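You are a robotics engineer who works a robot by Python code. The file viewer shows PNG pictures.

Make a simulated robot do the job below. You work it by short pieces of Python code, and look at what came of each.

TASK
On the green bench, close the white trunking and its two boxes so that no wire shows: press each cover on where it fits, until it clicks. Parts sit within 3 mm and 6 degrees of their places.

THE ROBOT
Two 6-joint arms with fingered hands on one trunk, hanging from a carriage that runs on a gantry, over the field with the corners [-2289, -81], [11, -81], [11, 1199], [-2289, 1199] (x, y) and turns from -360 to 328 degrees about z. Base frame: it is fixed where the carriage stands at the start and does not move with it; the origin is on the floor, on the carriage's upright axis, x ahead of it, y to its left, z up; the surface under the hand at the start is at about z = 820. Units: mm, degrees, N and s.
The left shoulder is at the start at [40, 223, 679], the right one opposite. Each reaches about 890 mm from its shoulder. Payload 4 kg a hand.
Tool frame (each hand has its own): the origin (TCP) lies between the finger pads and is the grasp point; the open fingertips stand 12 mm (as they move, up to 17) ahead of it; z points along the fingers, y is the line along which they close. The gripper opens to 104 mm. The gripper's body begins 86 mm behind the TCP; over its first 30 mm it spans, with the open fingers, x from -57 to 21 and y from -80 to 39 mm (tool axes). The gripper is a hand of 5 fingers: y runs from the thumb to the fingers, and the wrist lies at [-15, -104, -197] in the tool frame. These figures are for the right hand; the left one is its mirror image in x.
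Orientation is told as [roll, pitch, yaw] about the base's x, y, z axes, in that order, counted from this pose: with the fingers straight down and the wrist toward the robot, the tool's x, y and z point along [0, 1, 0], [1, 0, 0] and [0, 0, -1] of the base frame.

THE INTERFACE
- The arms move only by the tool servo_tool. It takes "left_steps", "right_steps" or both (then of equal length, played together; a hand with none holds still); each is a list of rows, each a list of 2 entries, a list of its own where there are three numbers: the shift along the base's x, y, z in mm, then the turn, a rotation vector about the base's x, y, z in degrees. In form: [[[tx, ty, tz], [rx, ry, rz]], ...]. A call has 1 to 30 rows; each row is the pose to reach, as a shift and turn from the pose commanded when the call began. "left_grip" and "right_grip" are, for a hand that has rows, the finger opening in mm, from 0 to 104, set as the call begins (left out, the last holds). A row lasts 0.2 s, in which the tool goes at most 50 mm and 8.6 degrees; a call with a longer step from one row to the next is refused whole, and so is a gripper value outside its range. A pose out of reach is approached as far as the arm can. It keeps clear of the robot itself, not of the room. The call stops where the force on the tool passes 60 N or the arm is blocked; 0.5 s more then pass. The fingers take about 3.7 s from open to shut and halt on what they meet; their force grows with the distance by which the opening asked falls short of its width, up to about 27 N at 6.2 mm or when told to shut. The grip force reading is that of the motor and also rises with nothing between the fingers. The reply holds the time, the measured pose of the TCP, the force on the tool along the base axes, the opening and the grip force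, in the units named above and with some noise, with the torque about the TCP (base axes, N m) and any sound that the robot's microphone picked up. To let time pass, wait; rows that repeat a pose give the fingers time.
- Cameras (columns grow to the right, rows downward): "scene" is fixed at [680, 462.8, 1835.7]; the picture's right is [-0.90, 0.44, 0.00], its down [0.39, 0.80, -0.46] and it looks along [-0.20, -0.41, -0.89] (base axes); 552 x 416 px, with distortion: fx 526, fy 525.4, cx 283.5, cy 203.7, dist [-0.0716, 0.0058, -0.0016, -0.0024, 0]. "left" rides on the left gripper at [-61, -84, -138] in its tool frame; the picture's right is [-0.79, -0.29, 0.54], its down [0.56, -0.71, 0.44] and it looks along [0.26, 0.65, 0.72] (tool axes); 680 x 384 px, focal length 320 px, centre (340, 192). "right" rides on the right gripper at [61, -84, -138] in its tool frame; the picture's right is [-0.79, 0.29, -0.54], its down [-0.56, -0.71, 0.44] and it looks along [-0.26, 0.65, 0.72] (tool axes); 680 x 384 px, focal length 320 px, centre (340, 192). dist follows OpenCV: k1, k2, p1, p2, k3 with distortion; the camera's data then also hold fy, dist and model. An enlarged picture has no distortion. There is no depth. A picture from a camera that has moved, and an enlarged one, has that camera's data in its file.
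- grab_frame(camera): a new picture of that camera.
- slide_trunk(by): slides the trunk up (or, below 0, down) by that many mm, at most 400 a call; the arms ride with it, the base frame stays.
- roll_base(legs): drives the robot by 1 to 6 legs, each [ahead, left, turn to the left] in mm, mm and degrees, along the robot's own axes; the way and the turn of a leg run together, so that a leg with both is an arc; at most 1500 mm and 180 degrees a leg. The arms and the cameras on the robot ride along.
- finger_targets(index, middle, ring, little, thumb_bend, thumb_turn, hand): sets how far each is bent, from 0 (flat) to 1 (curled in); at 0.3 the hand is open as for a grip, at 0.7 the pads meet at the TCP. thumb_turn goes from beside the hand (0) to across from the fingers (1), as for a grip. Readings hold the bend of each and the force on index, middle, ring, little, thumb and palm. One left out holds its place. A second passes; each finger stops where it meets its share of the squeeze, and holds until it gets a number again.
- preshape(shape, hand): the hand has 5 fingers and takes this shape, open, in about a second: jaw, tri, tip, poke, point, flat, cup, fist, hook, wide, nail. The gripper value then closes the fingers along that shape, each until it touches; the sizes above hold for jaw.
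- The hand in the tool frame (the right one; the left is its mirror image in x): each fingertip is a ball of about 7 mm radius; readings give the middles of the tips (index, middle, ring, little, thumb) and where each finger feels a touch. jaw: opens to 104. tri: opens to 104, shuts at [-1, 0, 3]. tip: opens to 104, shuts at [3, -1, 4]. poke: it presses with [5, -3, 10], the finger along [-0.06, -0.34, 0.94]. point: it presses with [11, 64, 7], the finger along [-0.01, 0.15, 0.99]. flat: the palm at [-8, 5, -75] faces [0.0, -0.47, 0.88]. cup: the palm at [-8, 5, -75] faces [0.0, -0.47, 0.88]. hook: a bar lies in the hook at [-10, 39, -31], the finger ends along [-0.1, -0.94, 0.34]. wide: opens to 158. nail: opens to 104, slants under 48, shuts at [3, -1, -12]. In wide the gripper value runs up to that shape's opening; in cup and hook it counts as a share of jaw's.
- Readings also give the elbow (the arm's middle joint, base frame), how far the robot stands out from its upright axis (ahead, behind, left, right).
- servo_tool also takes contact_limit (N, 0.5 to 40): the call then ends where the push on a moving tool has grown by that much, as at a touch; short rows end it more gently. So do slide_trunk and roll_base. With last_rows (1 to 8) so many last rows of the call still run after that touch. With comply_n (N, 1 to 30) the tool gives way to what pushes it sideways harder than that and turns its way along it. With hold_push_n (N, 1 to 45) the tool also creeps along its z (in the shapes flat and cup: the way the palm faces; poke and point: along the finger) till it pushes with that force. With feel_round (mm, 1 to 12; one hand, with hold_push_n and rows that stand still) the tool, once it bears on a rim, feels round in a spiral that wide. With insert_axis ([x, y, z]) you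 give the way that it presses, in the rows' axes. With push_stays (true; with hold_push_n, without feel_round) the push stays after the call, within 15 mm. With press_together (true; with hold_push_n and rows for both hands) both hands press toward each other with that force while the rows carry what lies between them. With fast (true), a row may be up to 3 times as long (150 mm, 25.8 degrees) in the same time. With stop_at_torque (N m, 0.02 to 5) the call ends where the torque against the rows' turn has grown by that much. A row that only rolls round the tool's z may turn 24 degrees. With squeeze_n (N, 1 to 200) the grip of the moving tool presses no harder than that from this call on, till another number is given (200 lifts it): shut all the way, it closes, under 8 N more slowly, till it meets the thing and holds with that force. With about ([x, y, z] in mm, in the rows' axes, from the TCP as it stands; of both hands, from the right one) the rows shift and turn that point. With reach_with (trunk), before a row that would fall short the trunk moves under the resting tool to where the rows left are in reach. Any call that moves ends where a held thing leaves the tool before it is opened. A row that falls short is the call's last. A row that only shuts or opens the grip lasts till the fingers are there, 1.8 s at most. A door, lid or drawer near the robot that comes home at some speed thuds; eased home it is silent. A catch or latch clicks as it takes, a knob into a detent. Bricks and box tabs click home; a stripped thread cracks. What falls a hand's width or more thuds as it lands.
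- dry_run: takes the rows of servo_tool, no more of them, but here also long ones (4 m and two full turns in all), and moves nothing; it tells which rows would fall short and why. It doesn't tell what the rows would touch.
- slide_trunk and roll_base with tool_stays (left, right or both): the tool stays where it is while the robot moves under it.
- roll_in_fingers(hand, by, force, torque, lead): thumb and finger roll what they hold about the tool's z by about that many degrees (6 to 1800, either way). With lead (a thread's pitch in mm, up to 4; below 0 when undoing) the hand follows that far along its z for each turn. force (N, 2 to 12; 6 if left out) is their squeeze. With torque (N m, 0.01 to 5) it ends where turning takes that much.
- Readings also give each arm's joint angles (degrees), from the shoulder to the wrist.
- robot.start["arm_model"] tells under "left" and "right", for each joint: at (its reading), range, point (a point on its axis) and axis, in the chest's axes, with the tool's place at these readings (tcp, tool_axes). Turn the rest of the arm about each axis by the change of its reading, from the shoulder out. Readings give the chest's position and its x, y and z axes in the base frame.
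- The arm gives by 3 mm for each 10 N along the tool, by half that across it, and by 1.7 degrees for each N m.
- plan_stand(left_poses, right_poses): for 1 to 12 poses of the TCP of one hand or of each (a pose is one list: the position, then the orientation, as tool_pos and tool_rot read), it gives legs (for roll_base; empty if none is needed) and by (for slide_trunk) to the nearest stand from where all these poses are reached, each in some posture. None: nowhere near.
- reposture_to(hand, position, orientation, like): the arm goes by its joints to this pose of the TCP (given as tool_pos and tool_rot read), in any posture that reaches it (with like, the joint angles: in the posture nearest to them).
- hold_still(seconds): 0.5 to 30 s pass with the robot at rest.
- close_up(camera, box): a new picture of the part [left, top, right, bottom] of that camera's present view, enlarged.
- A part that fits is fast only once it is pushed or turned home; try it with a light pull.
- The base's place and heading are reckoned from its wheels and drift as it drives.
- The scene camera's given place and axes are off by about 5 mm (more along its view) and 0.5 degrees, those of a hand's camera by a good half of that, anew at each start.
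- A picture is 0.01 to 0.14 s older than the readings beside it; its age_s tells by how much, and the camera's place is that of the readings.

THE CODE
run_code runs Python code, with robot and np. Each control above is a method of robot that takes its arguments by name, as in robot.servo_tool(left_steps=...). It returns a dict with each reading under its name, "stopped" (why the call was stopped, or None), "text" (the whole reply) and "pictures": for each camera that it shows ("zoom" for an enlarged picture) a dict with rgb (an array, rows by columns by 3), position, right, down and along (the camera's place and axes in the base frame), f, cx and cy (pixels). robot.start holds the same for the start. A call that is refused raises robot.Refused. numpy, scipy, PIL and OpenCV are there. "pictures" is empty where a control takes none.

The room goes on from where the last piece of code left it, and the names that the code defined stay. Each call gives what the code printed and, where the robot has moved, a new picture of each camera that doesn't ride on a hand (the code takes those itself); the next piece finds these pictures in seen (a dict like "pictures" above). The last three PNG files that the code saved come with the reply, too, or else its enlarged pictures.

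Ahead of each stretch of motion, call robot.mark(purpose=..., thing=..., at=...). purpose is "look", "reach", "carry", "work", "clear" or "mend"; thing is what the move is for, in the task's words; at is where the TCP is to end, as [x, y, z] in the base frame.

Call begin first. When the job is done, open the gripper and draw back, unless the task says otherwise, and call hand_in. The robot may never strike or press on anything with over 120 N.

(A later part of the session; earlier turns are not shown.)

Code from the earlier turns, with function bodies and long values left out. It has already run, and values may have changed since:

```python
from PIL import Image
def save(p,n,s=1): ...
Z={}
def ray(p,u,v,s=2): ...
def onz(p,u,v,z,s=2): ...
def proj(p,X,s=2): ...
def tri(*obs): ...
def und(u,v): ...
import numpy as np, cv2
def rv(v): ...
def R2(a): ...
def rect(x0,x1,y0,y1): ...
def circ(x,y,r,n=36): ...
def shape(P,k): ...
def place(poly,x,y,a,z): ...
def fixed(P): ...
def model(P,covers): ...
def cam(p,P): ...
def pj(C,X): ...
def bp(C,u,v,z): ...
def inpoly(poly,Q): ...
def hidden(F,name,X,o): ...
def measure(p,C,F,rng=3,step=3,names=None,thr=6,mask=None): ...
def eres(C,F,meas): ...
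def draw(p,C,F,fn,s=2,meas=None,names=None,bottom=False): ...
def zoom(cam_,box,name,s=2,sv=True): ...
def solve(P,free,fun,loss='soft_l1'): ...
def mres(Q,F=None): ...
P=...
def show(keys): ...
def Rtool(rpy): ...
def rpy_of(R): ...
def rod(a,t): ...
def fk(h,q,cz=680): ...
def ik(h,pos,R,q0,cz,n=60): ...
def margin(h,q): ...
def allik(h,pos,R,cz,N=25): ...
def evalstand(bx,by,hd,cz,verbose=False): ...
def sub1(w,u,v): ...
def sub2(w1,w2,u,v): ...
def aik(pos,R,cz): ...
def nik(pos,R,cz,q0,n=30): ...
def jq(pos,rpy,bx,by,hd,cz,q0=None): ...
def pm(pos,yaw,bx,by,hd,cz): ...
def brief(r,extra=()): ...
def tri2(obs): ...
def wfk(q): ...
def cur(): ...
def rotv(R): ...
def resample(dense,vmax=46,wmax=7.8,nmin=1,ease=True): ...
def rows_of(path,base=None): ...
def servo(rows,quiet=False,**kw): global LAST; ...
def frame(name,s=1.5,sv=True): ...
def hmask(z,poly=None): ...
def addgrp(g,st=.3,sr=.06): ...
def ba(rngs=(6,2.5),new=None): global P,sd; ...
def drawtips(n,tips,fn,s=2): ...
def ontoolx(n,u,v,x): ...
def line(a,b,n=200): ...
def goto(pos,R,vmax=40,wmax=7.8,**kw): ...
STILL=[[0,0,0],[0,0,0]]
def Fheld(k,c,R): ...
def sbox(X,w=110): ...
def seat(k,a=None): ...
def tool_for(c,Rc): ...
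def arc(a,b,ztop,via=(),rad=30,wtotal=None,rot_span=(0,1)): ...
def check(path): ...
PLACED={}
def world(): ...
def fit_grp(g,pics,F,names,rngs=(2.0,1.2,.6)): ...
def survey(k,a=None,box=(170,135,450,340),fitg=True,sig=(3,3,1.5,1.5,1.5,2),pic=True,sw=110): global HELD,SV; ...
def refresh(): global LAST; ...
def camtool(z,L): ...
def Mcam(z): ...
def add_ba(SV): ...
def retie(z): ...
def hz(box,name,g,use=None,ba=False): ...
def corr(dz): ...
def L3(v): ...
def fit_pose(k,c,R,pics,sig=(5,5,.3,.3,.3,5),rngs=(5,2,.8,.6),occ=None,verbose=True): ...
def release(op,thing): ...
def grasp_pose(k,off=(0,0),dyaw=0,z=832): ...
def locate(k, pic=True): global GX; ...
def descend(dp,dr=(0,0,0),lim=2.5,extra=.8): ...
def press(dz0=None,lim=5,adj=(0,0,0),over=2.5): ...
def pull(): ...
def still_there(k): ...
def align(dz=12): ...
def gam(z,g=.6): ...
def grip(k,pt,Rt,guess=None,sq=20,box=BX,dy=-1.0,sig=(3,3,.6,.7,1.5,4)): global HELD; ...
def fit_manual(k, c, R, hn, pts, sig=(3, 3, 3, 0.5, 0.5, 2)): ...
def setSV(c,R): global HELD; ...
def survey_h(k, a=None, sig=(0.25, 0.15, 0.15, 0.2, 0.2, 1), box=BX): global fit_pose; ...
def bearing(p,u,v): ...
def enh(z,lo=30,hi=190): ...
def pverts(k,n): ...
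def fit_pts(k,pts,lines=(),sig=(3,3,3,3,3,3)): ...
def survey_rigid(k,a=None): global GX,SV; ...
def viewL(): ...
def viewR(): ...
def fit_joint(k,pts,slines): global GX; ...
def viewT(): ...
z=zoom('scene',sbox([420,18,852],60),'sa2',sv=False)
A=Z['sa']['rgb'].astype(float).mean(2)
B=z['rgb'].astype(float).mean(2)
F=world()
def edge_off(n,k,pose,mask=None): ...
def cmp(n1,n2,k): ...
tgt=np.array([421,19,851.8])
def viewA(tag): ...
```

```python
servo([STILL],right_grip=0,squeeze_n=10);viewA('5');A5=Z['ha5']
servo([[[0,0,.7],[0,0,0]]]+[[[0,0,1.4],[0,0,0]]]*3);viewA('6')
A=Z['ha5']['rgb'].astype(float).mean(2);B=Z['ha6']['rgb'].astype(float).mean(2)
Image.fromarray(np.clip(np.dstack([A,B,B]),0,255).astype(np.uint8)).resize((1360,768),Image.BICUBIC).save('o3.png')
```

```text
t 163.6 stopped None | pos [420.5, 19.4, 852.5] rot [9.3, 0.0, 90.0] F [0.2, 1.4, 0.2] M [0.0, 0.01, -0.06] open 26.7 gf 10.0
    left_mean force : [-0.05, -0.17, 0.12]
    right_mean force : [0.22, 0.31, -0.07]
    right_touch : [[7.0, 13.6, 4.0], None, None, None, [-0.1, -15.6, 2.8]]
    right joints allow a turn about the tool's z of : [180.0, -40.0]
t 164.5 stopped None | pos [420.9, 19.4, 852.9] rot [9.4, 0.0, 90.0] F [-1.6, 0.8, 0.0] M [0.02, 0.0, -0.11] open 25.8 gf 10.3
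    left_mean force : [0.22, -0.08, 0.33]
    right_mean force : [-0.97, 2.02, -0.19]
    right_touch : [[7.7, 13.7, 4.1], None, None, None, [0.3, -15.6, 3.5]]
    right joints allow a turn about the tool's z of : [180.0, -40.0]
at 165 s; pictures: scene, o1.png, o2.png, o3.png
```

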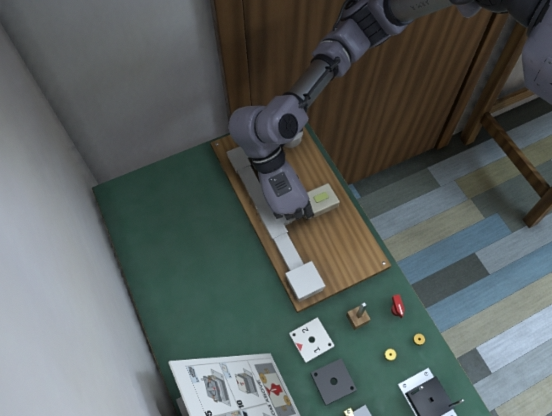

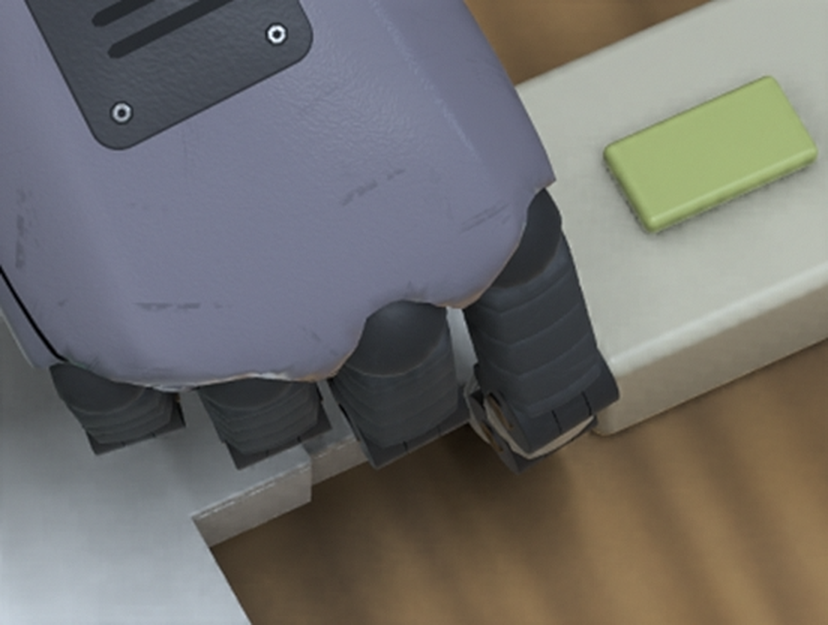

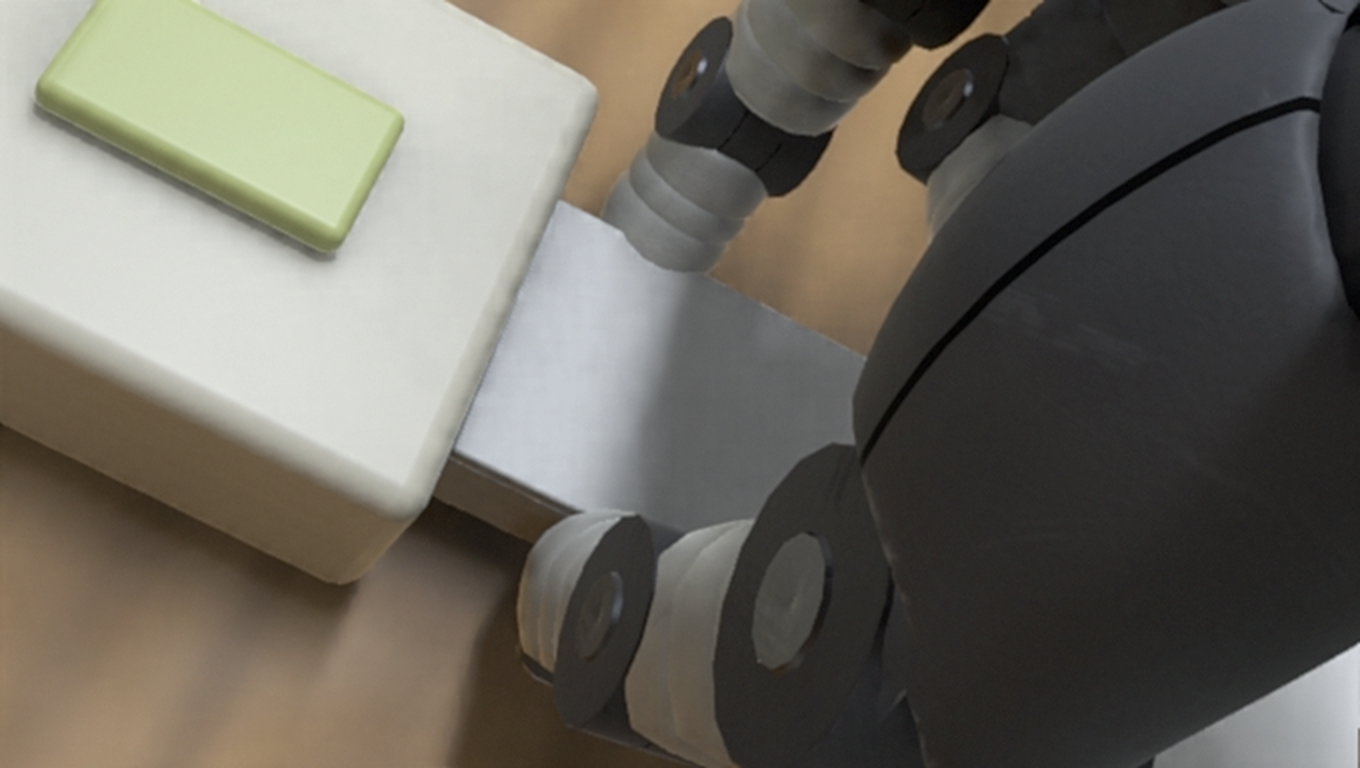

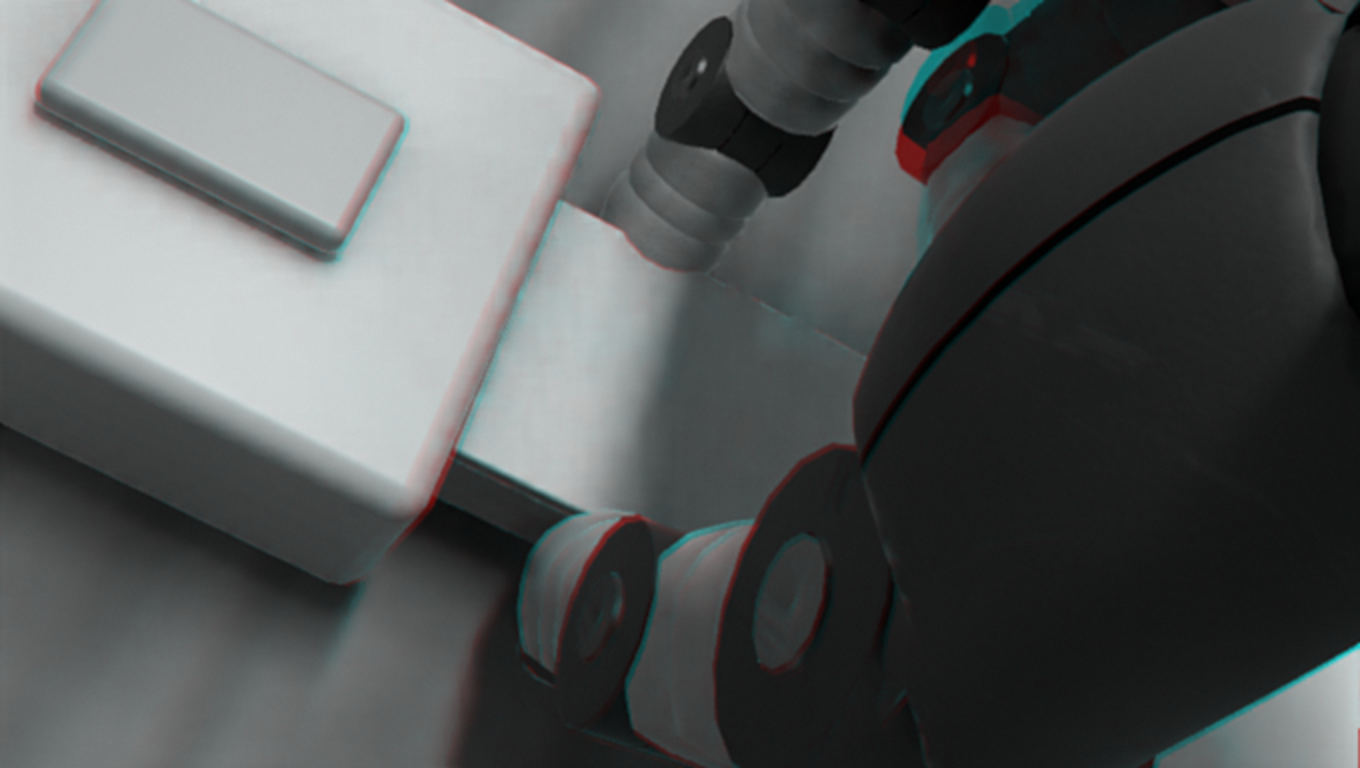

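```python
servo([[[0,0,.8],[0,0,0]]]+[[[0,0,1.6],[0,0,0]]]*3);viewA('7')
A=Z['ha6']['rgb'].astype(float).mean(2);B=Z['ha7']['rgb'].astype(float).mean(2)
Image.fromarray(np.clip(np.dstack([A,B,B]),0,255).astype(np.uint8)).resize((1360,768),Image.BICUBIC).save('o3.png')
```

```text
t 165.4 stopped None | pos [420.9, 19.5, 853.0] rot [9.4, 0.0, 90.0] F [-1.4, 1.4, -2.1] M [-0.02, -0.05, -0.07] open 25.3 gf 9.9
    left_mean force : [-0.16, 0.28, 0.09]
    right_mean force : [-1.19, 1.59, -2.91]
    right_touch : [[7.0, 13.6, 4.1], None, None, None, [-0.2, -16.1, 3.1]]
    right joints allow a turn about the tool's z of : [180.0, -40.0]
at 165 s; pictures: scene, o1.png, o2.png, o3.png
```

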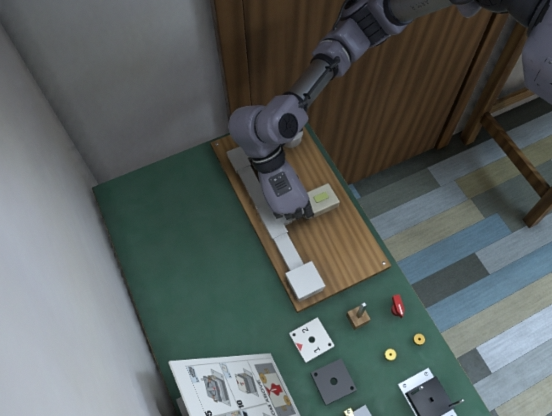

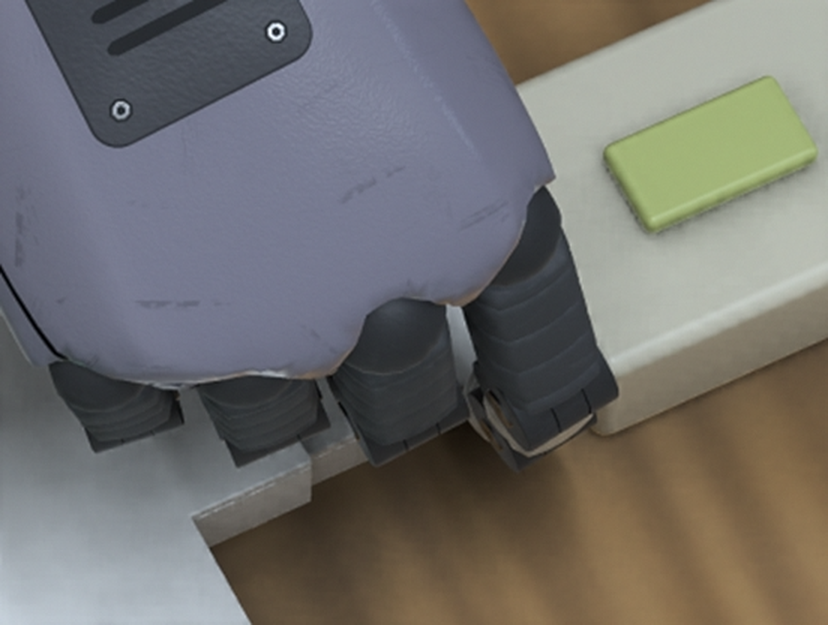

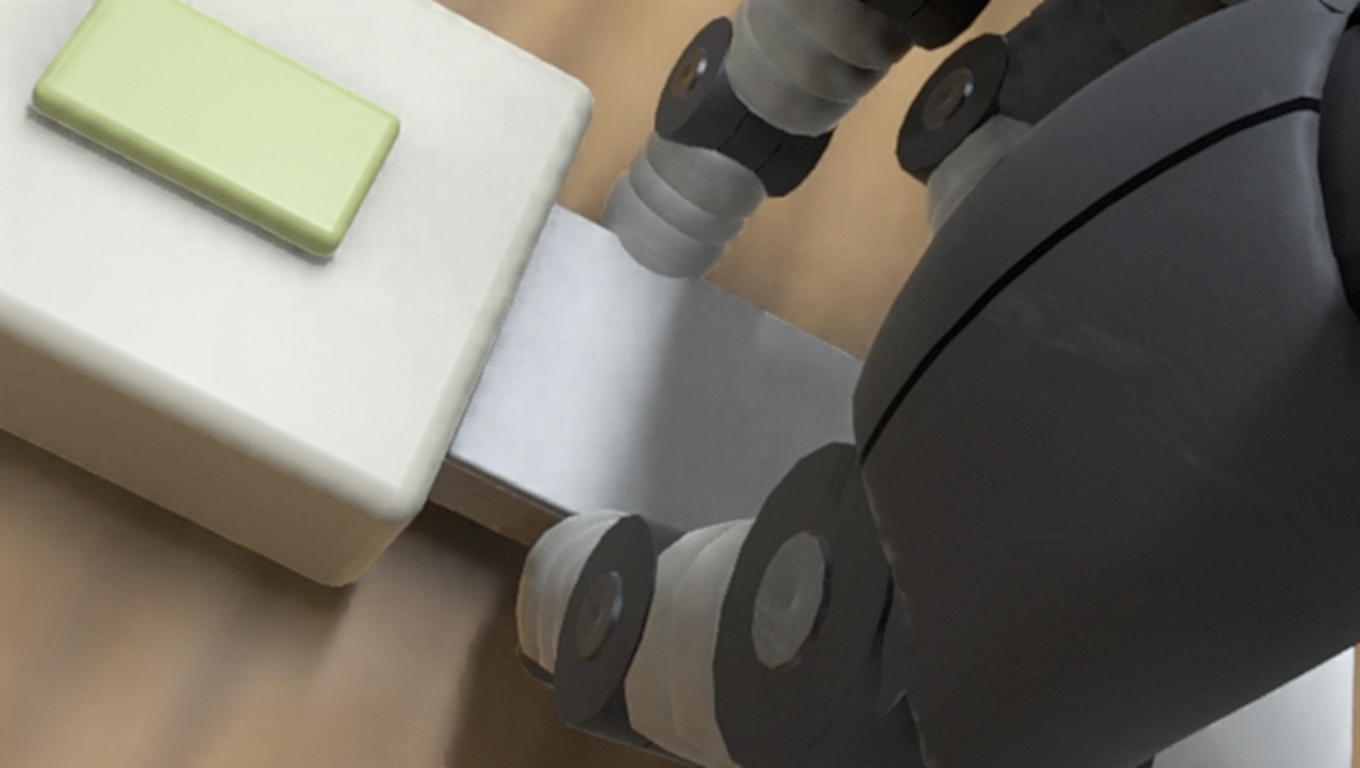

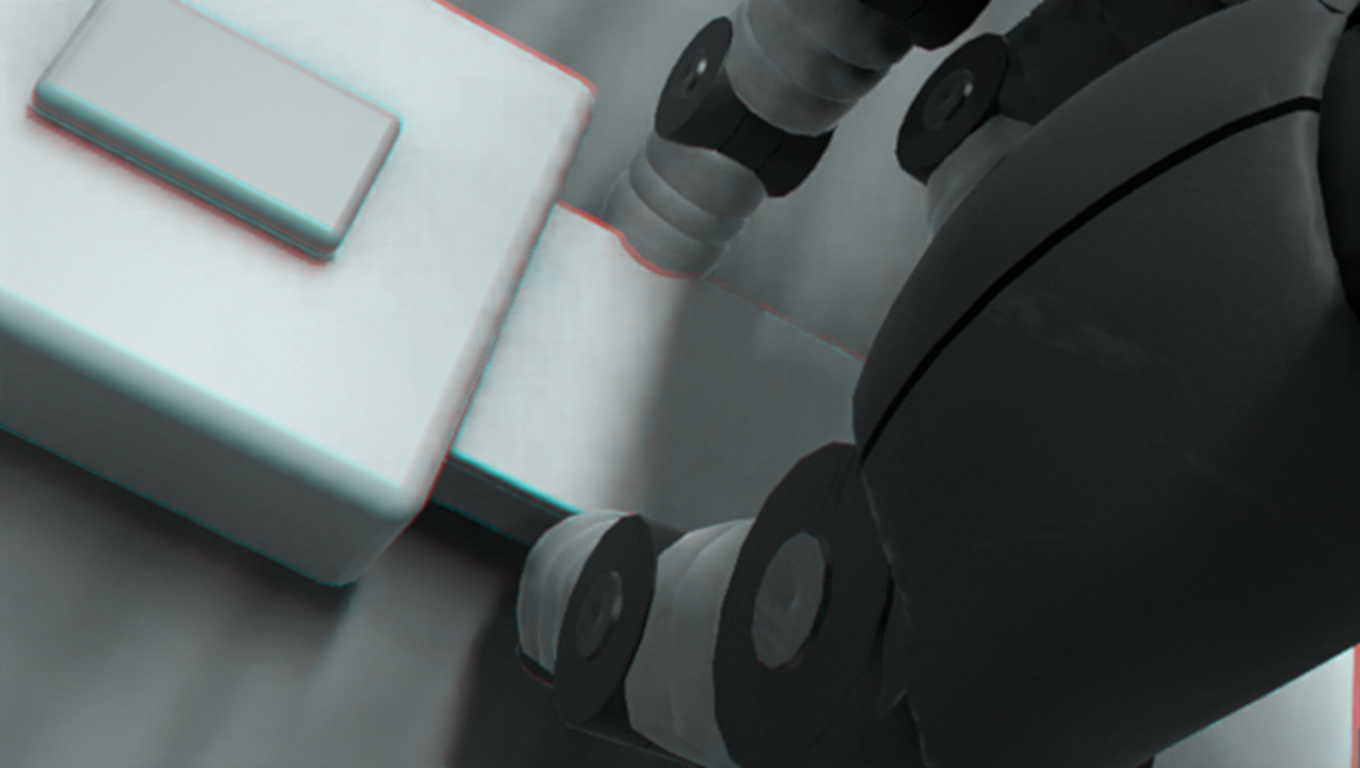

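```python
end=np.array([430,40,925.])
robot.mark(purpose='clear',thing='shortest straight cover',at=L3(end))
servo([[[0,0,-1.6],[0,0,0]]]*3,right_grip=44)
path=resample(arc(cur(),(end,Rtool([0,0,80])),890,via=[end-[2,5,12]],rad=20),vmax=26);check(path)
servo(rows_of(path),right_grip=70)
z=zoom('scene',sbox([484,-72,852],90),'fd',sv=False);PL=dict(PLACED)
occ=world();occ.pop('d')
cd,Rd,M=fit_pose('d',*PLACED['d'],['fd'],sig=(.5,.02,.02,.02,.02,1),rngs=(.8,.6),occ=occ)
draw(z,cam(z,P),world(),'o1.png',names=['d','T','L'])
for n in ('q16s','q22s'): cmp(n,'fd','d')
```

```text
t 166.5 stopped None | pos [422.1, 19.8, 853.2] rot [9.3, 0.1, 90.3] F [0.4, -0.3, -0.2] M [-0.02, 0.03, 0.04] open 37.7 gf 0.0
    left_mean force : [0.2, -0.25, -0.11]
    right_mean force : [-0.41, 0.25, 0.0]
    right joints allow a turn about the tool's z of : [180.0, -40.0]
rows 5 margin (np.float64(17.162607980291696), 3) ymin -245 qend [-23.5  54.7   0.  126.8  69.7 -58.9 -37.1] | every row is in reach
t 168.1 stopped None | pos [428.3, 39.0, 924.8] rot [-0.2, 0.1, 80.0] F [0.1, 0.0, 0.3] M [-0.01, 0.01, -0.03] open 72.1 gf 0.0
    right joints allow a turn about the tool's z of : [130.0, -50.0]
fit d [484.16, -72.55, 852.46] rpy [0.05, 0.2, -0.52] sd [0.02, 0.02, 0.02, 0.02, 0.02, 0.04] {'fd': (100, 0.14)}
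d 0 []
d 1 [(0.114, 1.0), (0.132, 0.09), (0.219, 0.3), (0.237, 0.25), (0.254, 0.22), (0.272, 0.34), (0.289, 0.84), (0.36, 0.88), (0.377, 0.31), (0.395, 0.14), (0.412, 0.06), (0.43, 0.1), (0.447, 0.07), (0.465, 0.08), (0.482, 0.14), (0.5, 0.1), (0.518, 0.09), (0.535, 0.1), (0.553, 0.04), (0.57, 0.09), (0.588, 0.11), (0.605, 0.1), (0.623, 0.14), (0.64, 0.1), (0.658, 0.14), (0.675, 0.09), (0.693, 0.04), (0.711, 0.13), (0.728, 0.09), (0.746, 0.1), (0.763, 0.09), (0.781, 0.1), (0.798, 0.14), (0.816, 0.08), (0.833, 0.06), (0.851, 0.14), (0.868, 0.11), (0.886, 0.03), (0.904, 0.05), (0.921, -0.04), (0.939, -0.04)]
d 2 []
d 3 [(0.061, -0.11), (0.079, -0.13), (0.096, -0.07), (0.114, -0.06), (0.132, -0.09), (0.149, -0.08), (0.167, -0.04), (0.184, -0.11), (0.202, -0.12), (0.219, -0.07), (0.237, -0.05), (0.254, -0.12), (0.272, -0.1), (0.289, -0.1), (0.307, -0.11), (0.325, -0.14), (0.342, -0.16), (0.36, -0.12), (0.377, -0.22), (0.395, -0.18), (0.412, -0.1), (0.43, -0.09), (0.447, -0.17), (0.465, -0.09), (0.482, -0.08), (0.5, -0.15), (0.518, -0.13), (0.535, -0.11), (0.553, -0.14), (0.57, -0.13), (0.588, -0.11), (0.605, -0.12), (0.623, -0.08), (0.64, -0.13), (0.658, -0.11), (0.675, -0.08), (0.693, 0.05), (0.711, 0.64), (0.763, -1.25), (0.781, -1.17), (0.798, 0.16), (0.816, -0.07), (0.833, -0.17), (0.851, -0.17), (0.868, -0.09), (0.886, -0.15), (0.904, -0.09), (0.921, -0.13), (0.939, -0.15)]
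d 0 []
d 1 [(0.289, 0.07), (0.307, 0.09), (0.325, 0.12), (0.342, 0.08), (0.36, 0.03), (0.377, 0.1), (0.395, 0.12), (0.412, 0.09), (0.43, 0.08), (0.447, 0.06), (0.465, 0.1), (0.482, 0.09), (0.5, -0.03), (0.518, 0.01), (0.535, 0.12), (0.553, 0.04), (0.57, 0.06), (0.588, 0.1), (0.605, 0.04), (0.623, 0.12), (0.64, 0.09), (0.658, 0.16), (0.675, 0.1), (0.693, 0.07), (0.711, 0.14), (0.728, 0.01), (0.746, 0.04), (0.763, 0.13), (0.781, 0.08), (0.798, 0.04), (0.816, 0.06), (0.833, 0.02), (0.851, 0.1), (0.868, 0.1), (0.886, 0.01), (0.904, 0.06), (0.921, -0.03), (0.939, -0.05)]
d 2 []
d 3 [(0.061, -0.14), (0.079, -0.12), (0.096, -0.1), (0.114, -0.16), (0.132, -0.15), (0.149, -0.09), (0.167, -0.1), (0.184, -0.09), (0.202, -0.06), (0.219, -0.09), (0.237, -0.07), (0.254, -0.09), (0.272, -0.11), (0.289, -0.13), (0.307, -0.14), (0.325, -0.13), (0.342, -0.17), (0.36, -0.16), (0.377, -0.17), (0.395, -0.14), (0.412, -0.12), (0.43, -0.04), (0.447, -0.1), (0.465, -0.09), (0.482, -0.08), (0.5, -0.1), (0.518, -0.12), (0.535, -0.11), (0.553, -0.16), (0.57, -0.15), (0.588, -0.14), (0.605, -0.08), (0.623, -0.01), (0.64, -0.09), (0.658, -0.06), (0.675, -0.09), (0.693, -0.12), (0.711, -0.2), (0.728, -0.09), (0.746, -0.13), (0.763, -0.16), (0.781, -0.15), (0.798, -0.14), (0.816, -0.12), (0.833, -0.13)]
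at 168 s; pictures: scene, o1.png
```

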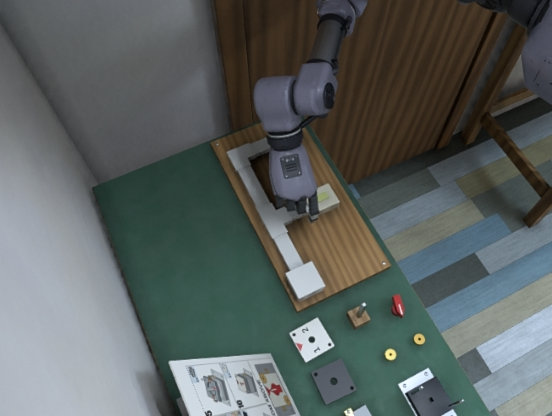

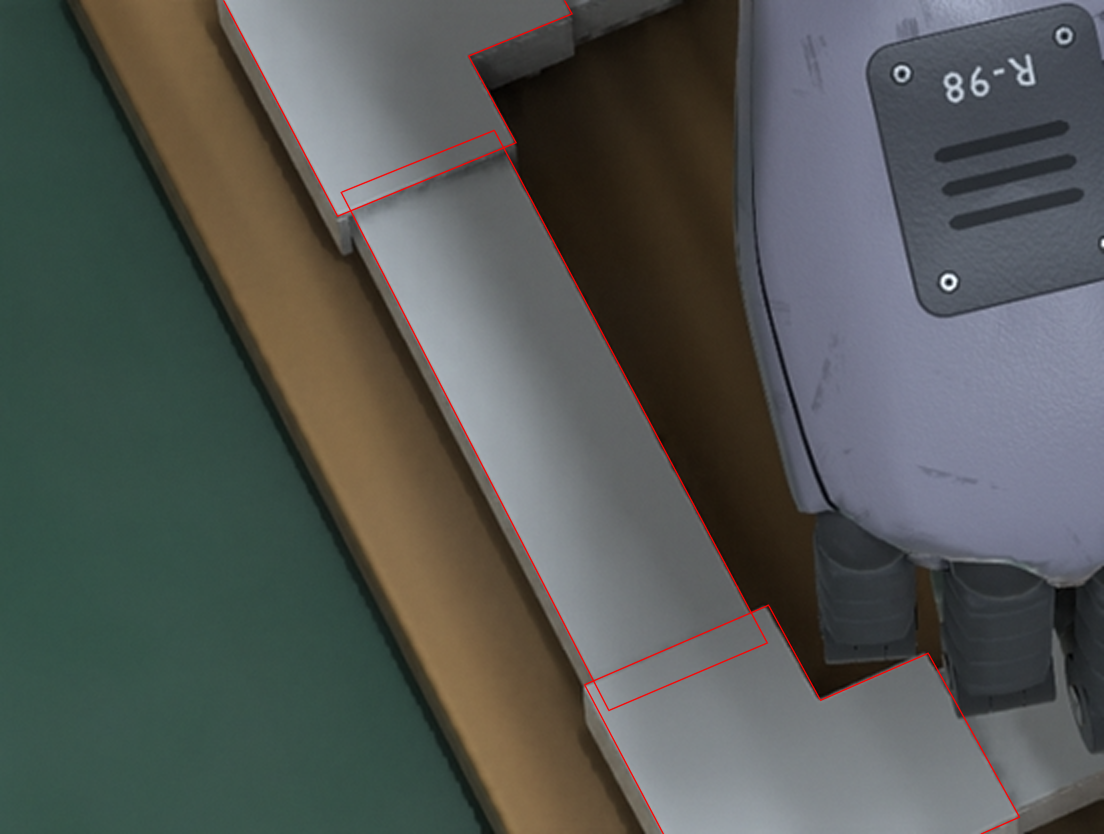

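```python
from PIL import Image
r=robot.grab_frame(camera='scene')
p=r['pictures']['scene']
Image.fromarray(np.asarray(p['rgb']).astype('uint8')).resize((1104,832),Image.LANCZOS).save('final_scene.png')
print(r['text'][:800])
for k in 'abcdSLRT':
    try: print(k, seat(k))
    except Exception as e: print(k,e)
```

```text
taken
a (array([426.5,  18.1, 852.4]), array([[ 0., -1.,  0.],
       [ 1.,  0.,  0.],
       [ 0.,  0.,  1.]]))
b (array([ 416.6, -163. ,  852.4]), array([[ 0., -1.,  0.],
       [ 1.,  0.,  0.],
       [ 0.,  0.,  1.]]))
c (array([484.2,  95.9, 852.4]), array([[ 1.,  0.,  0.],
       [-0.,  1., -0.],
       [-0.,  0.,  1.]]))
d (array([484.1, -72.5, 852.4]), array([[ 1.,  0.,  0.],
       [-0.,  1., -0.],
       [-0.,  0.,  1.]]))
S (array([484.2, 168.1, 867.3]), array([[ 1.,  0.,  0.],
       [-0.,  1., -0.],
       [-0.,  0.,  1.]]))
L (array([ 484.1, -163. ,  854.7]), array([[ 1.,  0.,  0.],
       [-0.,  1., -0.],
       [-0.,  0.,  1.]]))
R (array([ 352.1, -162.9,  867.6]), array([[ 1.,  0.,  0.],
       [-0.,  1., -0.],
       [-0.,  0.,  1.]]))
T (array([484.1,  18.1, 854.7]), array([[ 1.,  0.,  0.],
       [-0.,  1., -0.],
       [-0.,  0.,  1.]]))
at 168 s; pictures: final_scene.png
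```

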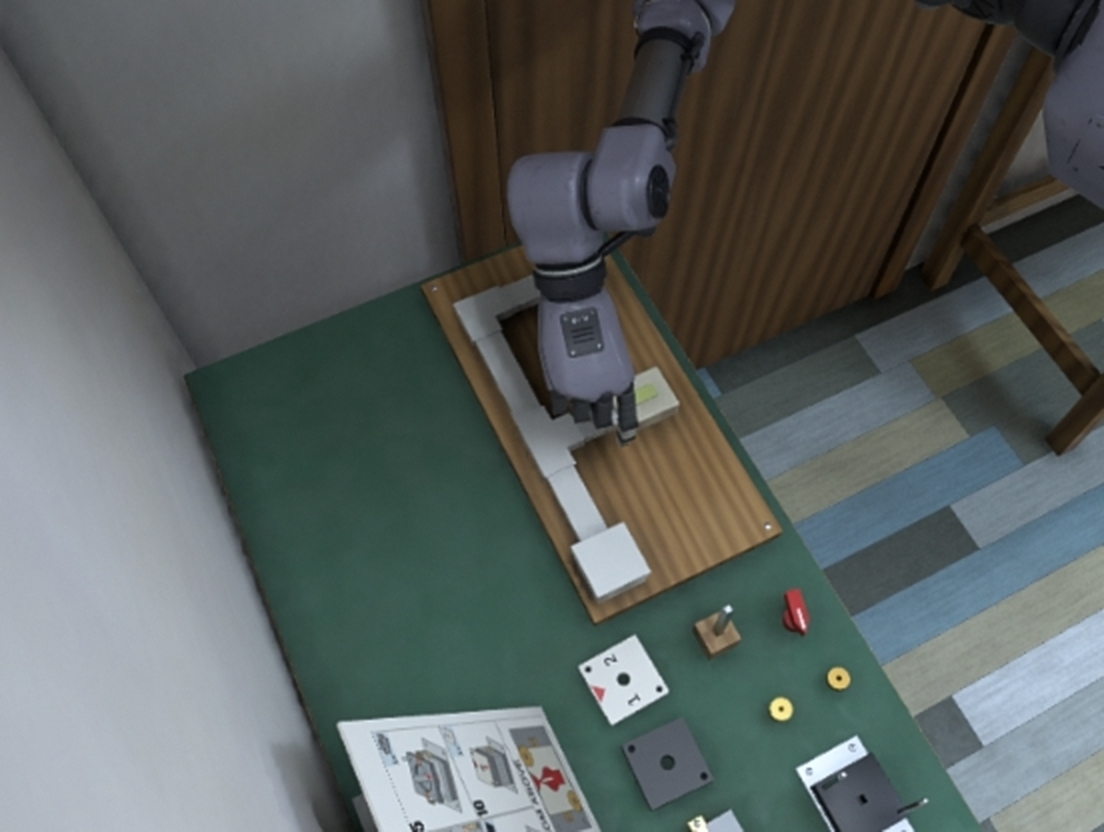

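```python
r=robot.grab_frame(camera='right')
p=r['pictures']['right']
Image.fromarray(np.asarray(p['rgb']).astype('uint8')).resize((1360,768),Image.LANCZOS).save('final_right.png')
r=robot.grab_frame(camera='left')
p=r['pictures']['left']
Image.fromarray(np.asarray(p['rgb']).astype('uint8')).resize((1360,768),Image.LANCZOS).save('final_left.png')
z=zoom('scene',[170,120,430,316],'final_zoom')
```

```text
at 168 s; pictures: final_right.png, final_left.png, final_zoom.png
```

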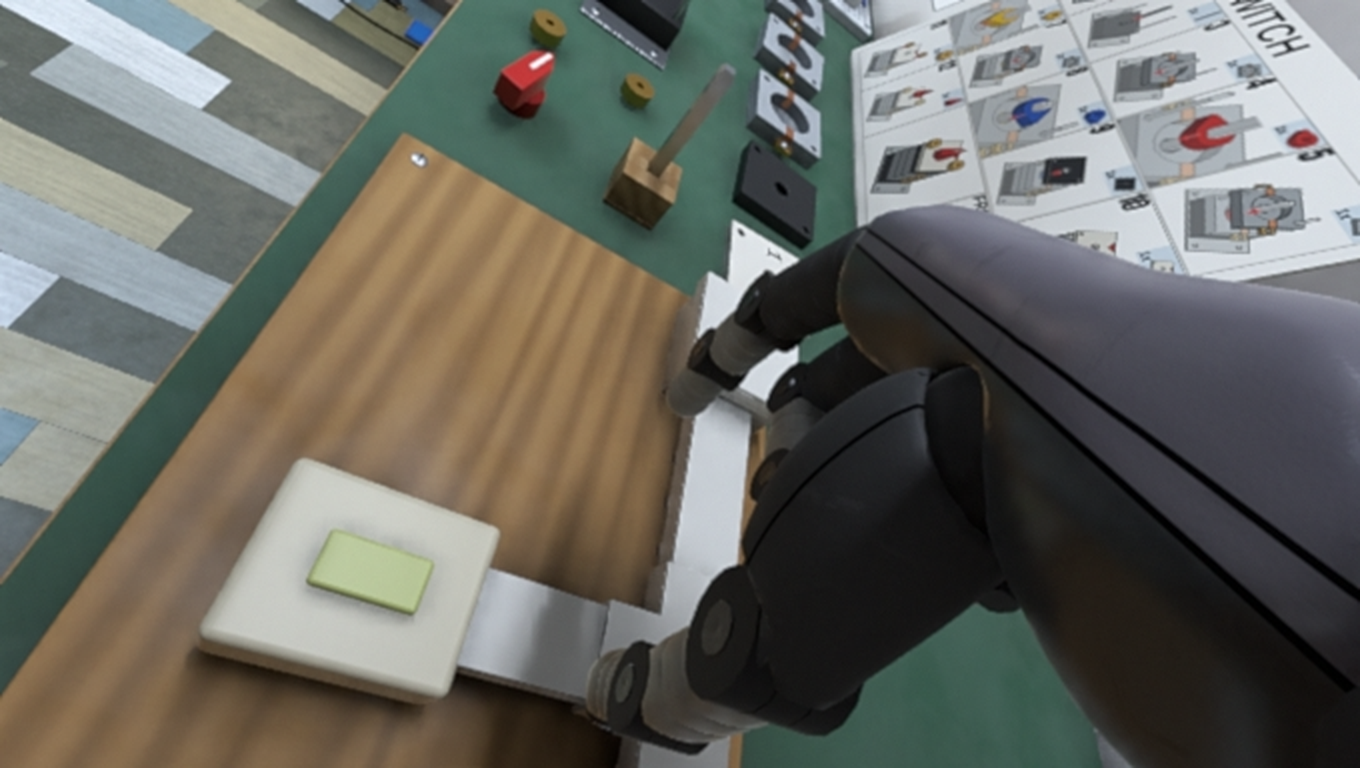

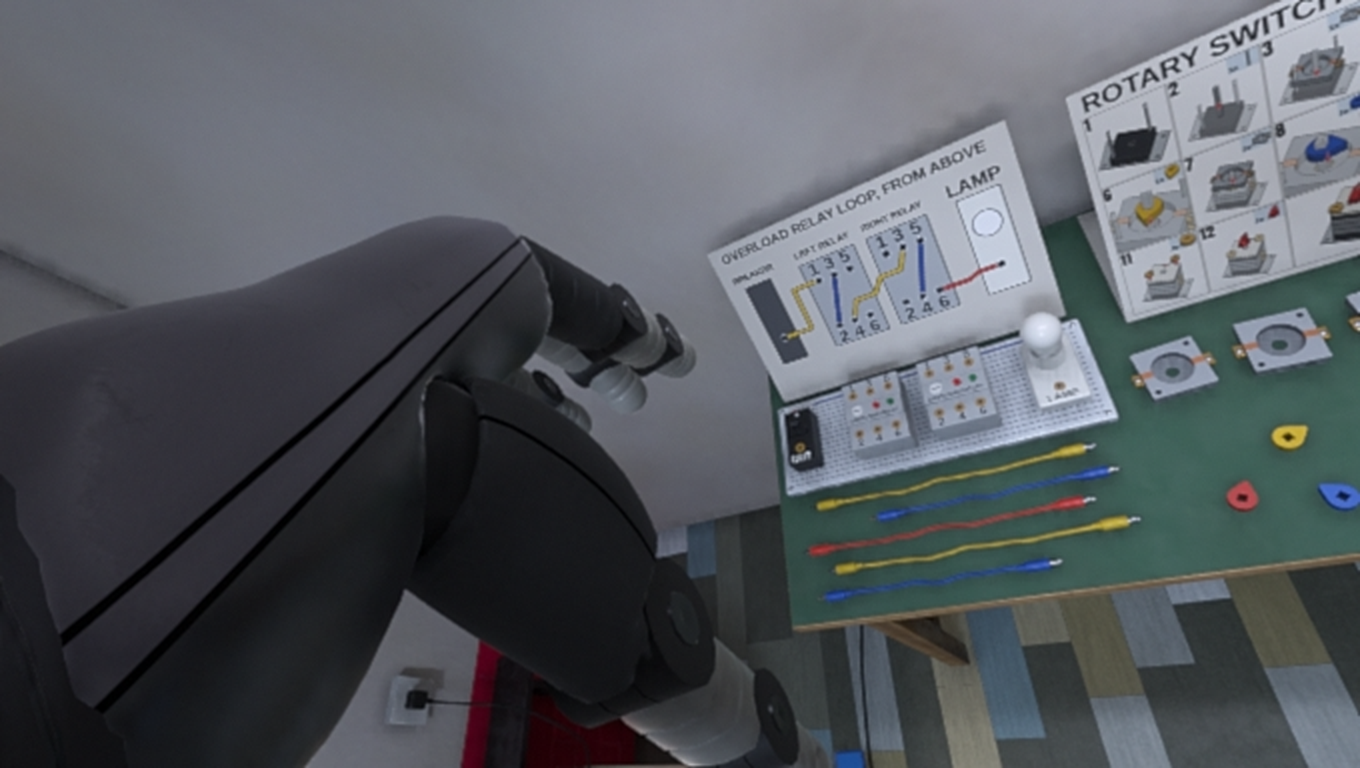

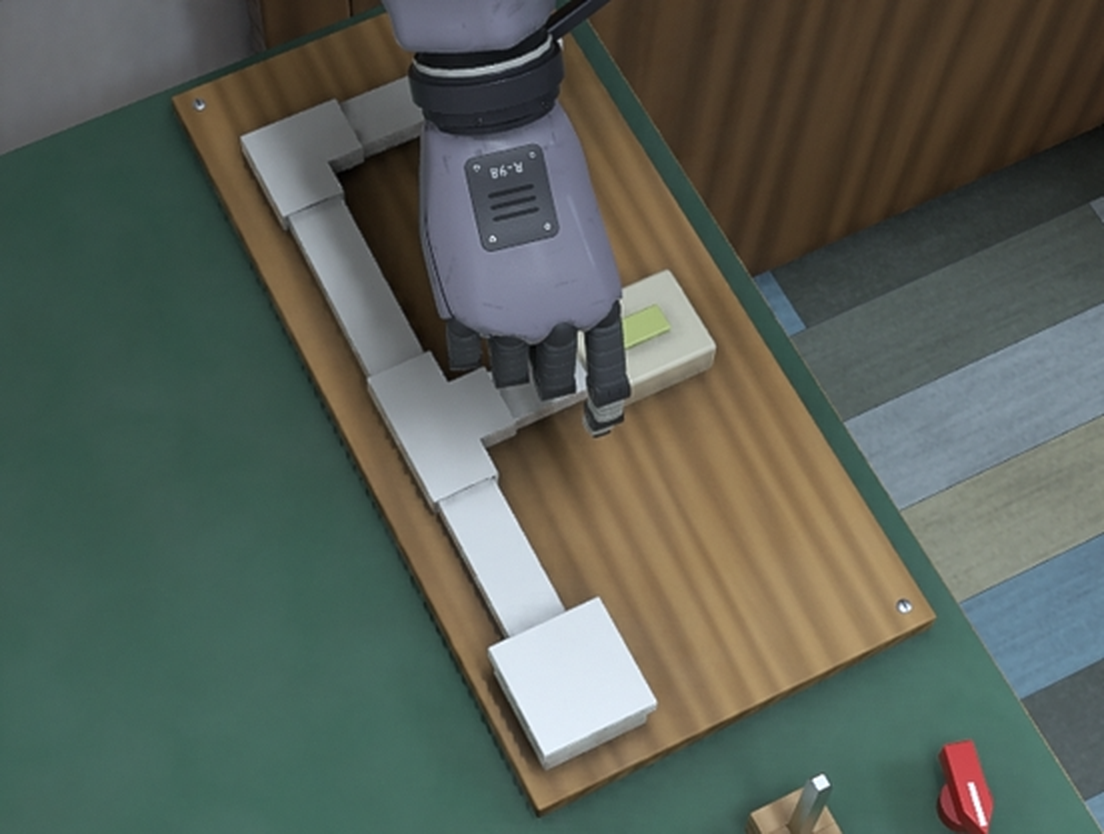

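Request:
hand_in()

```text
Handed in.
```

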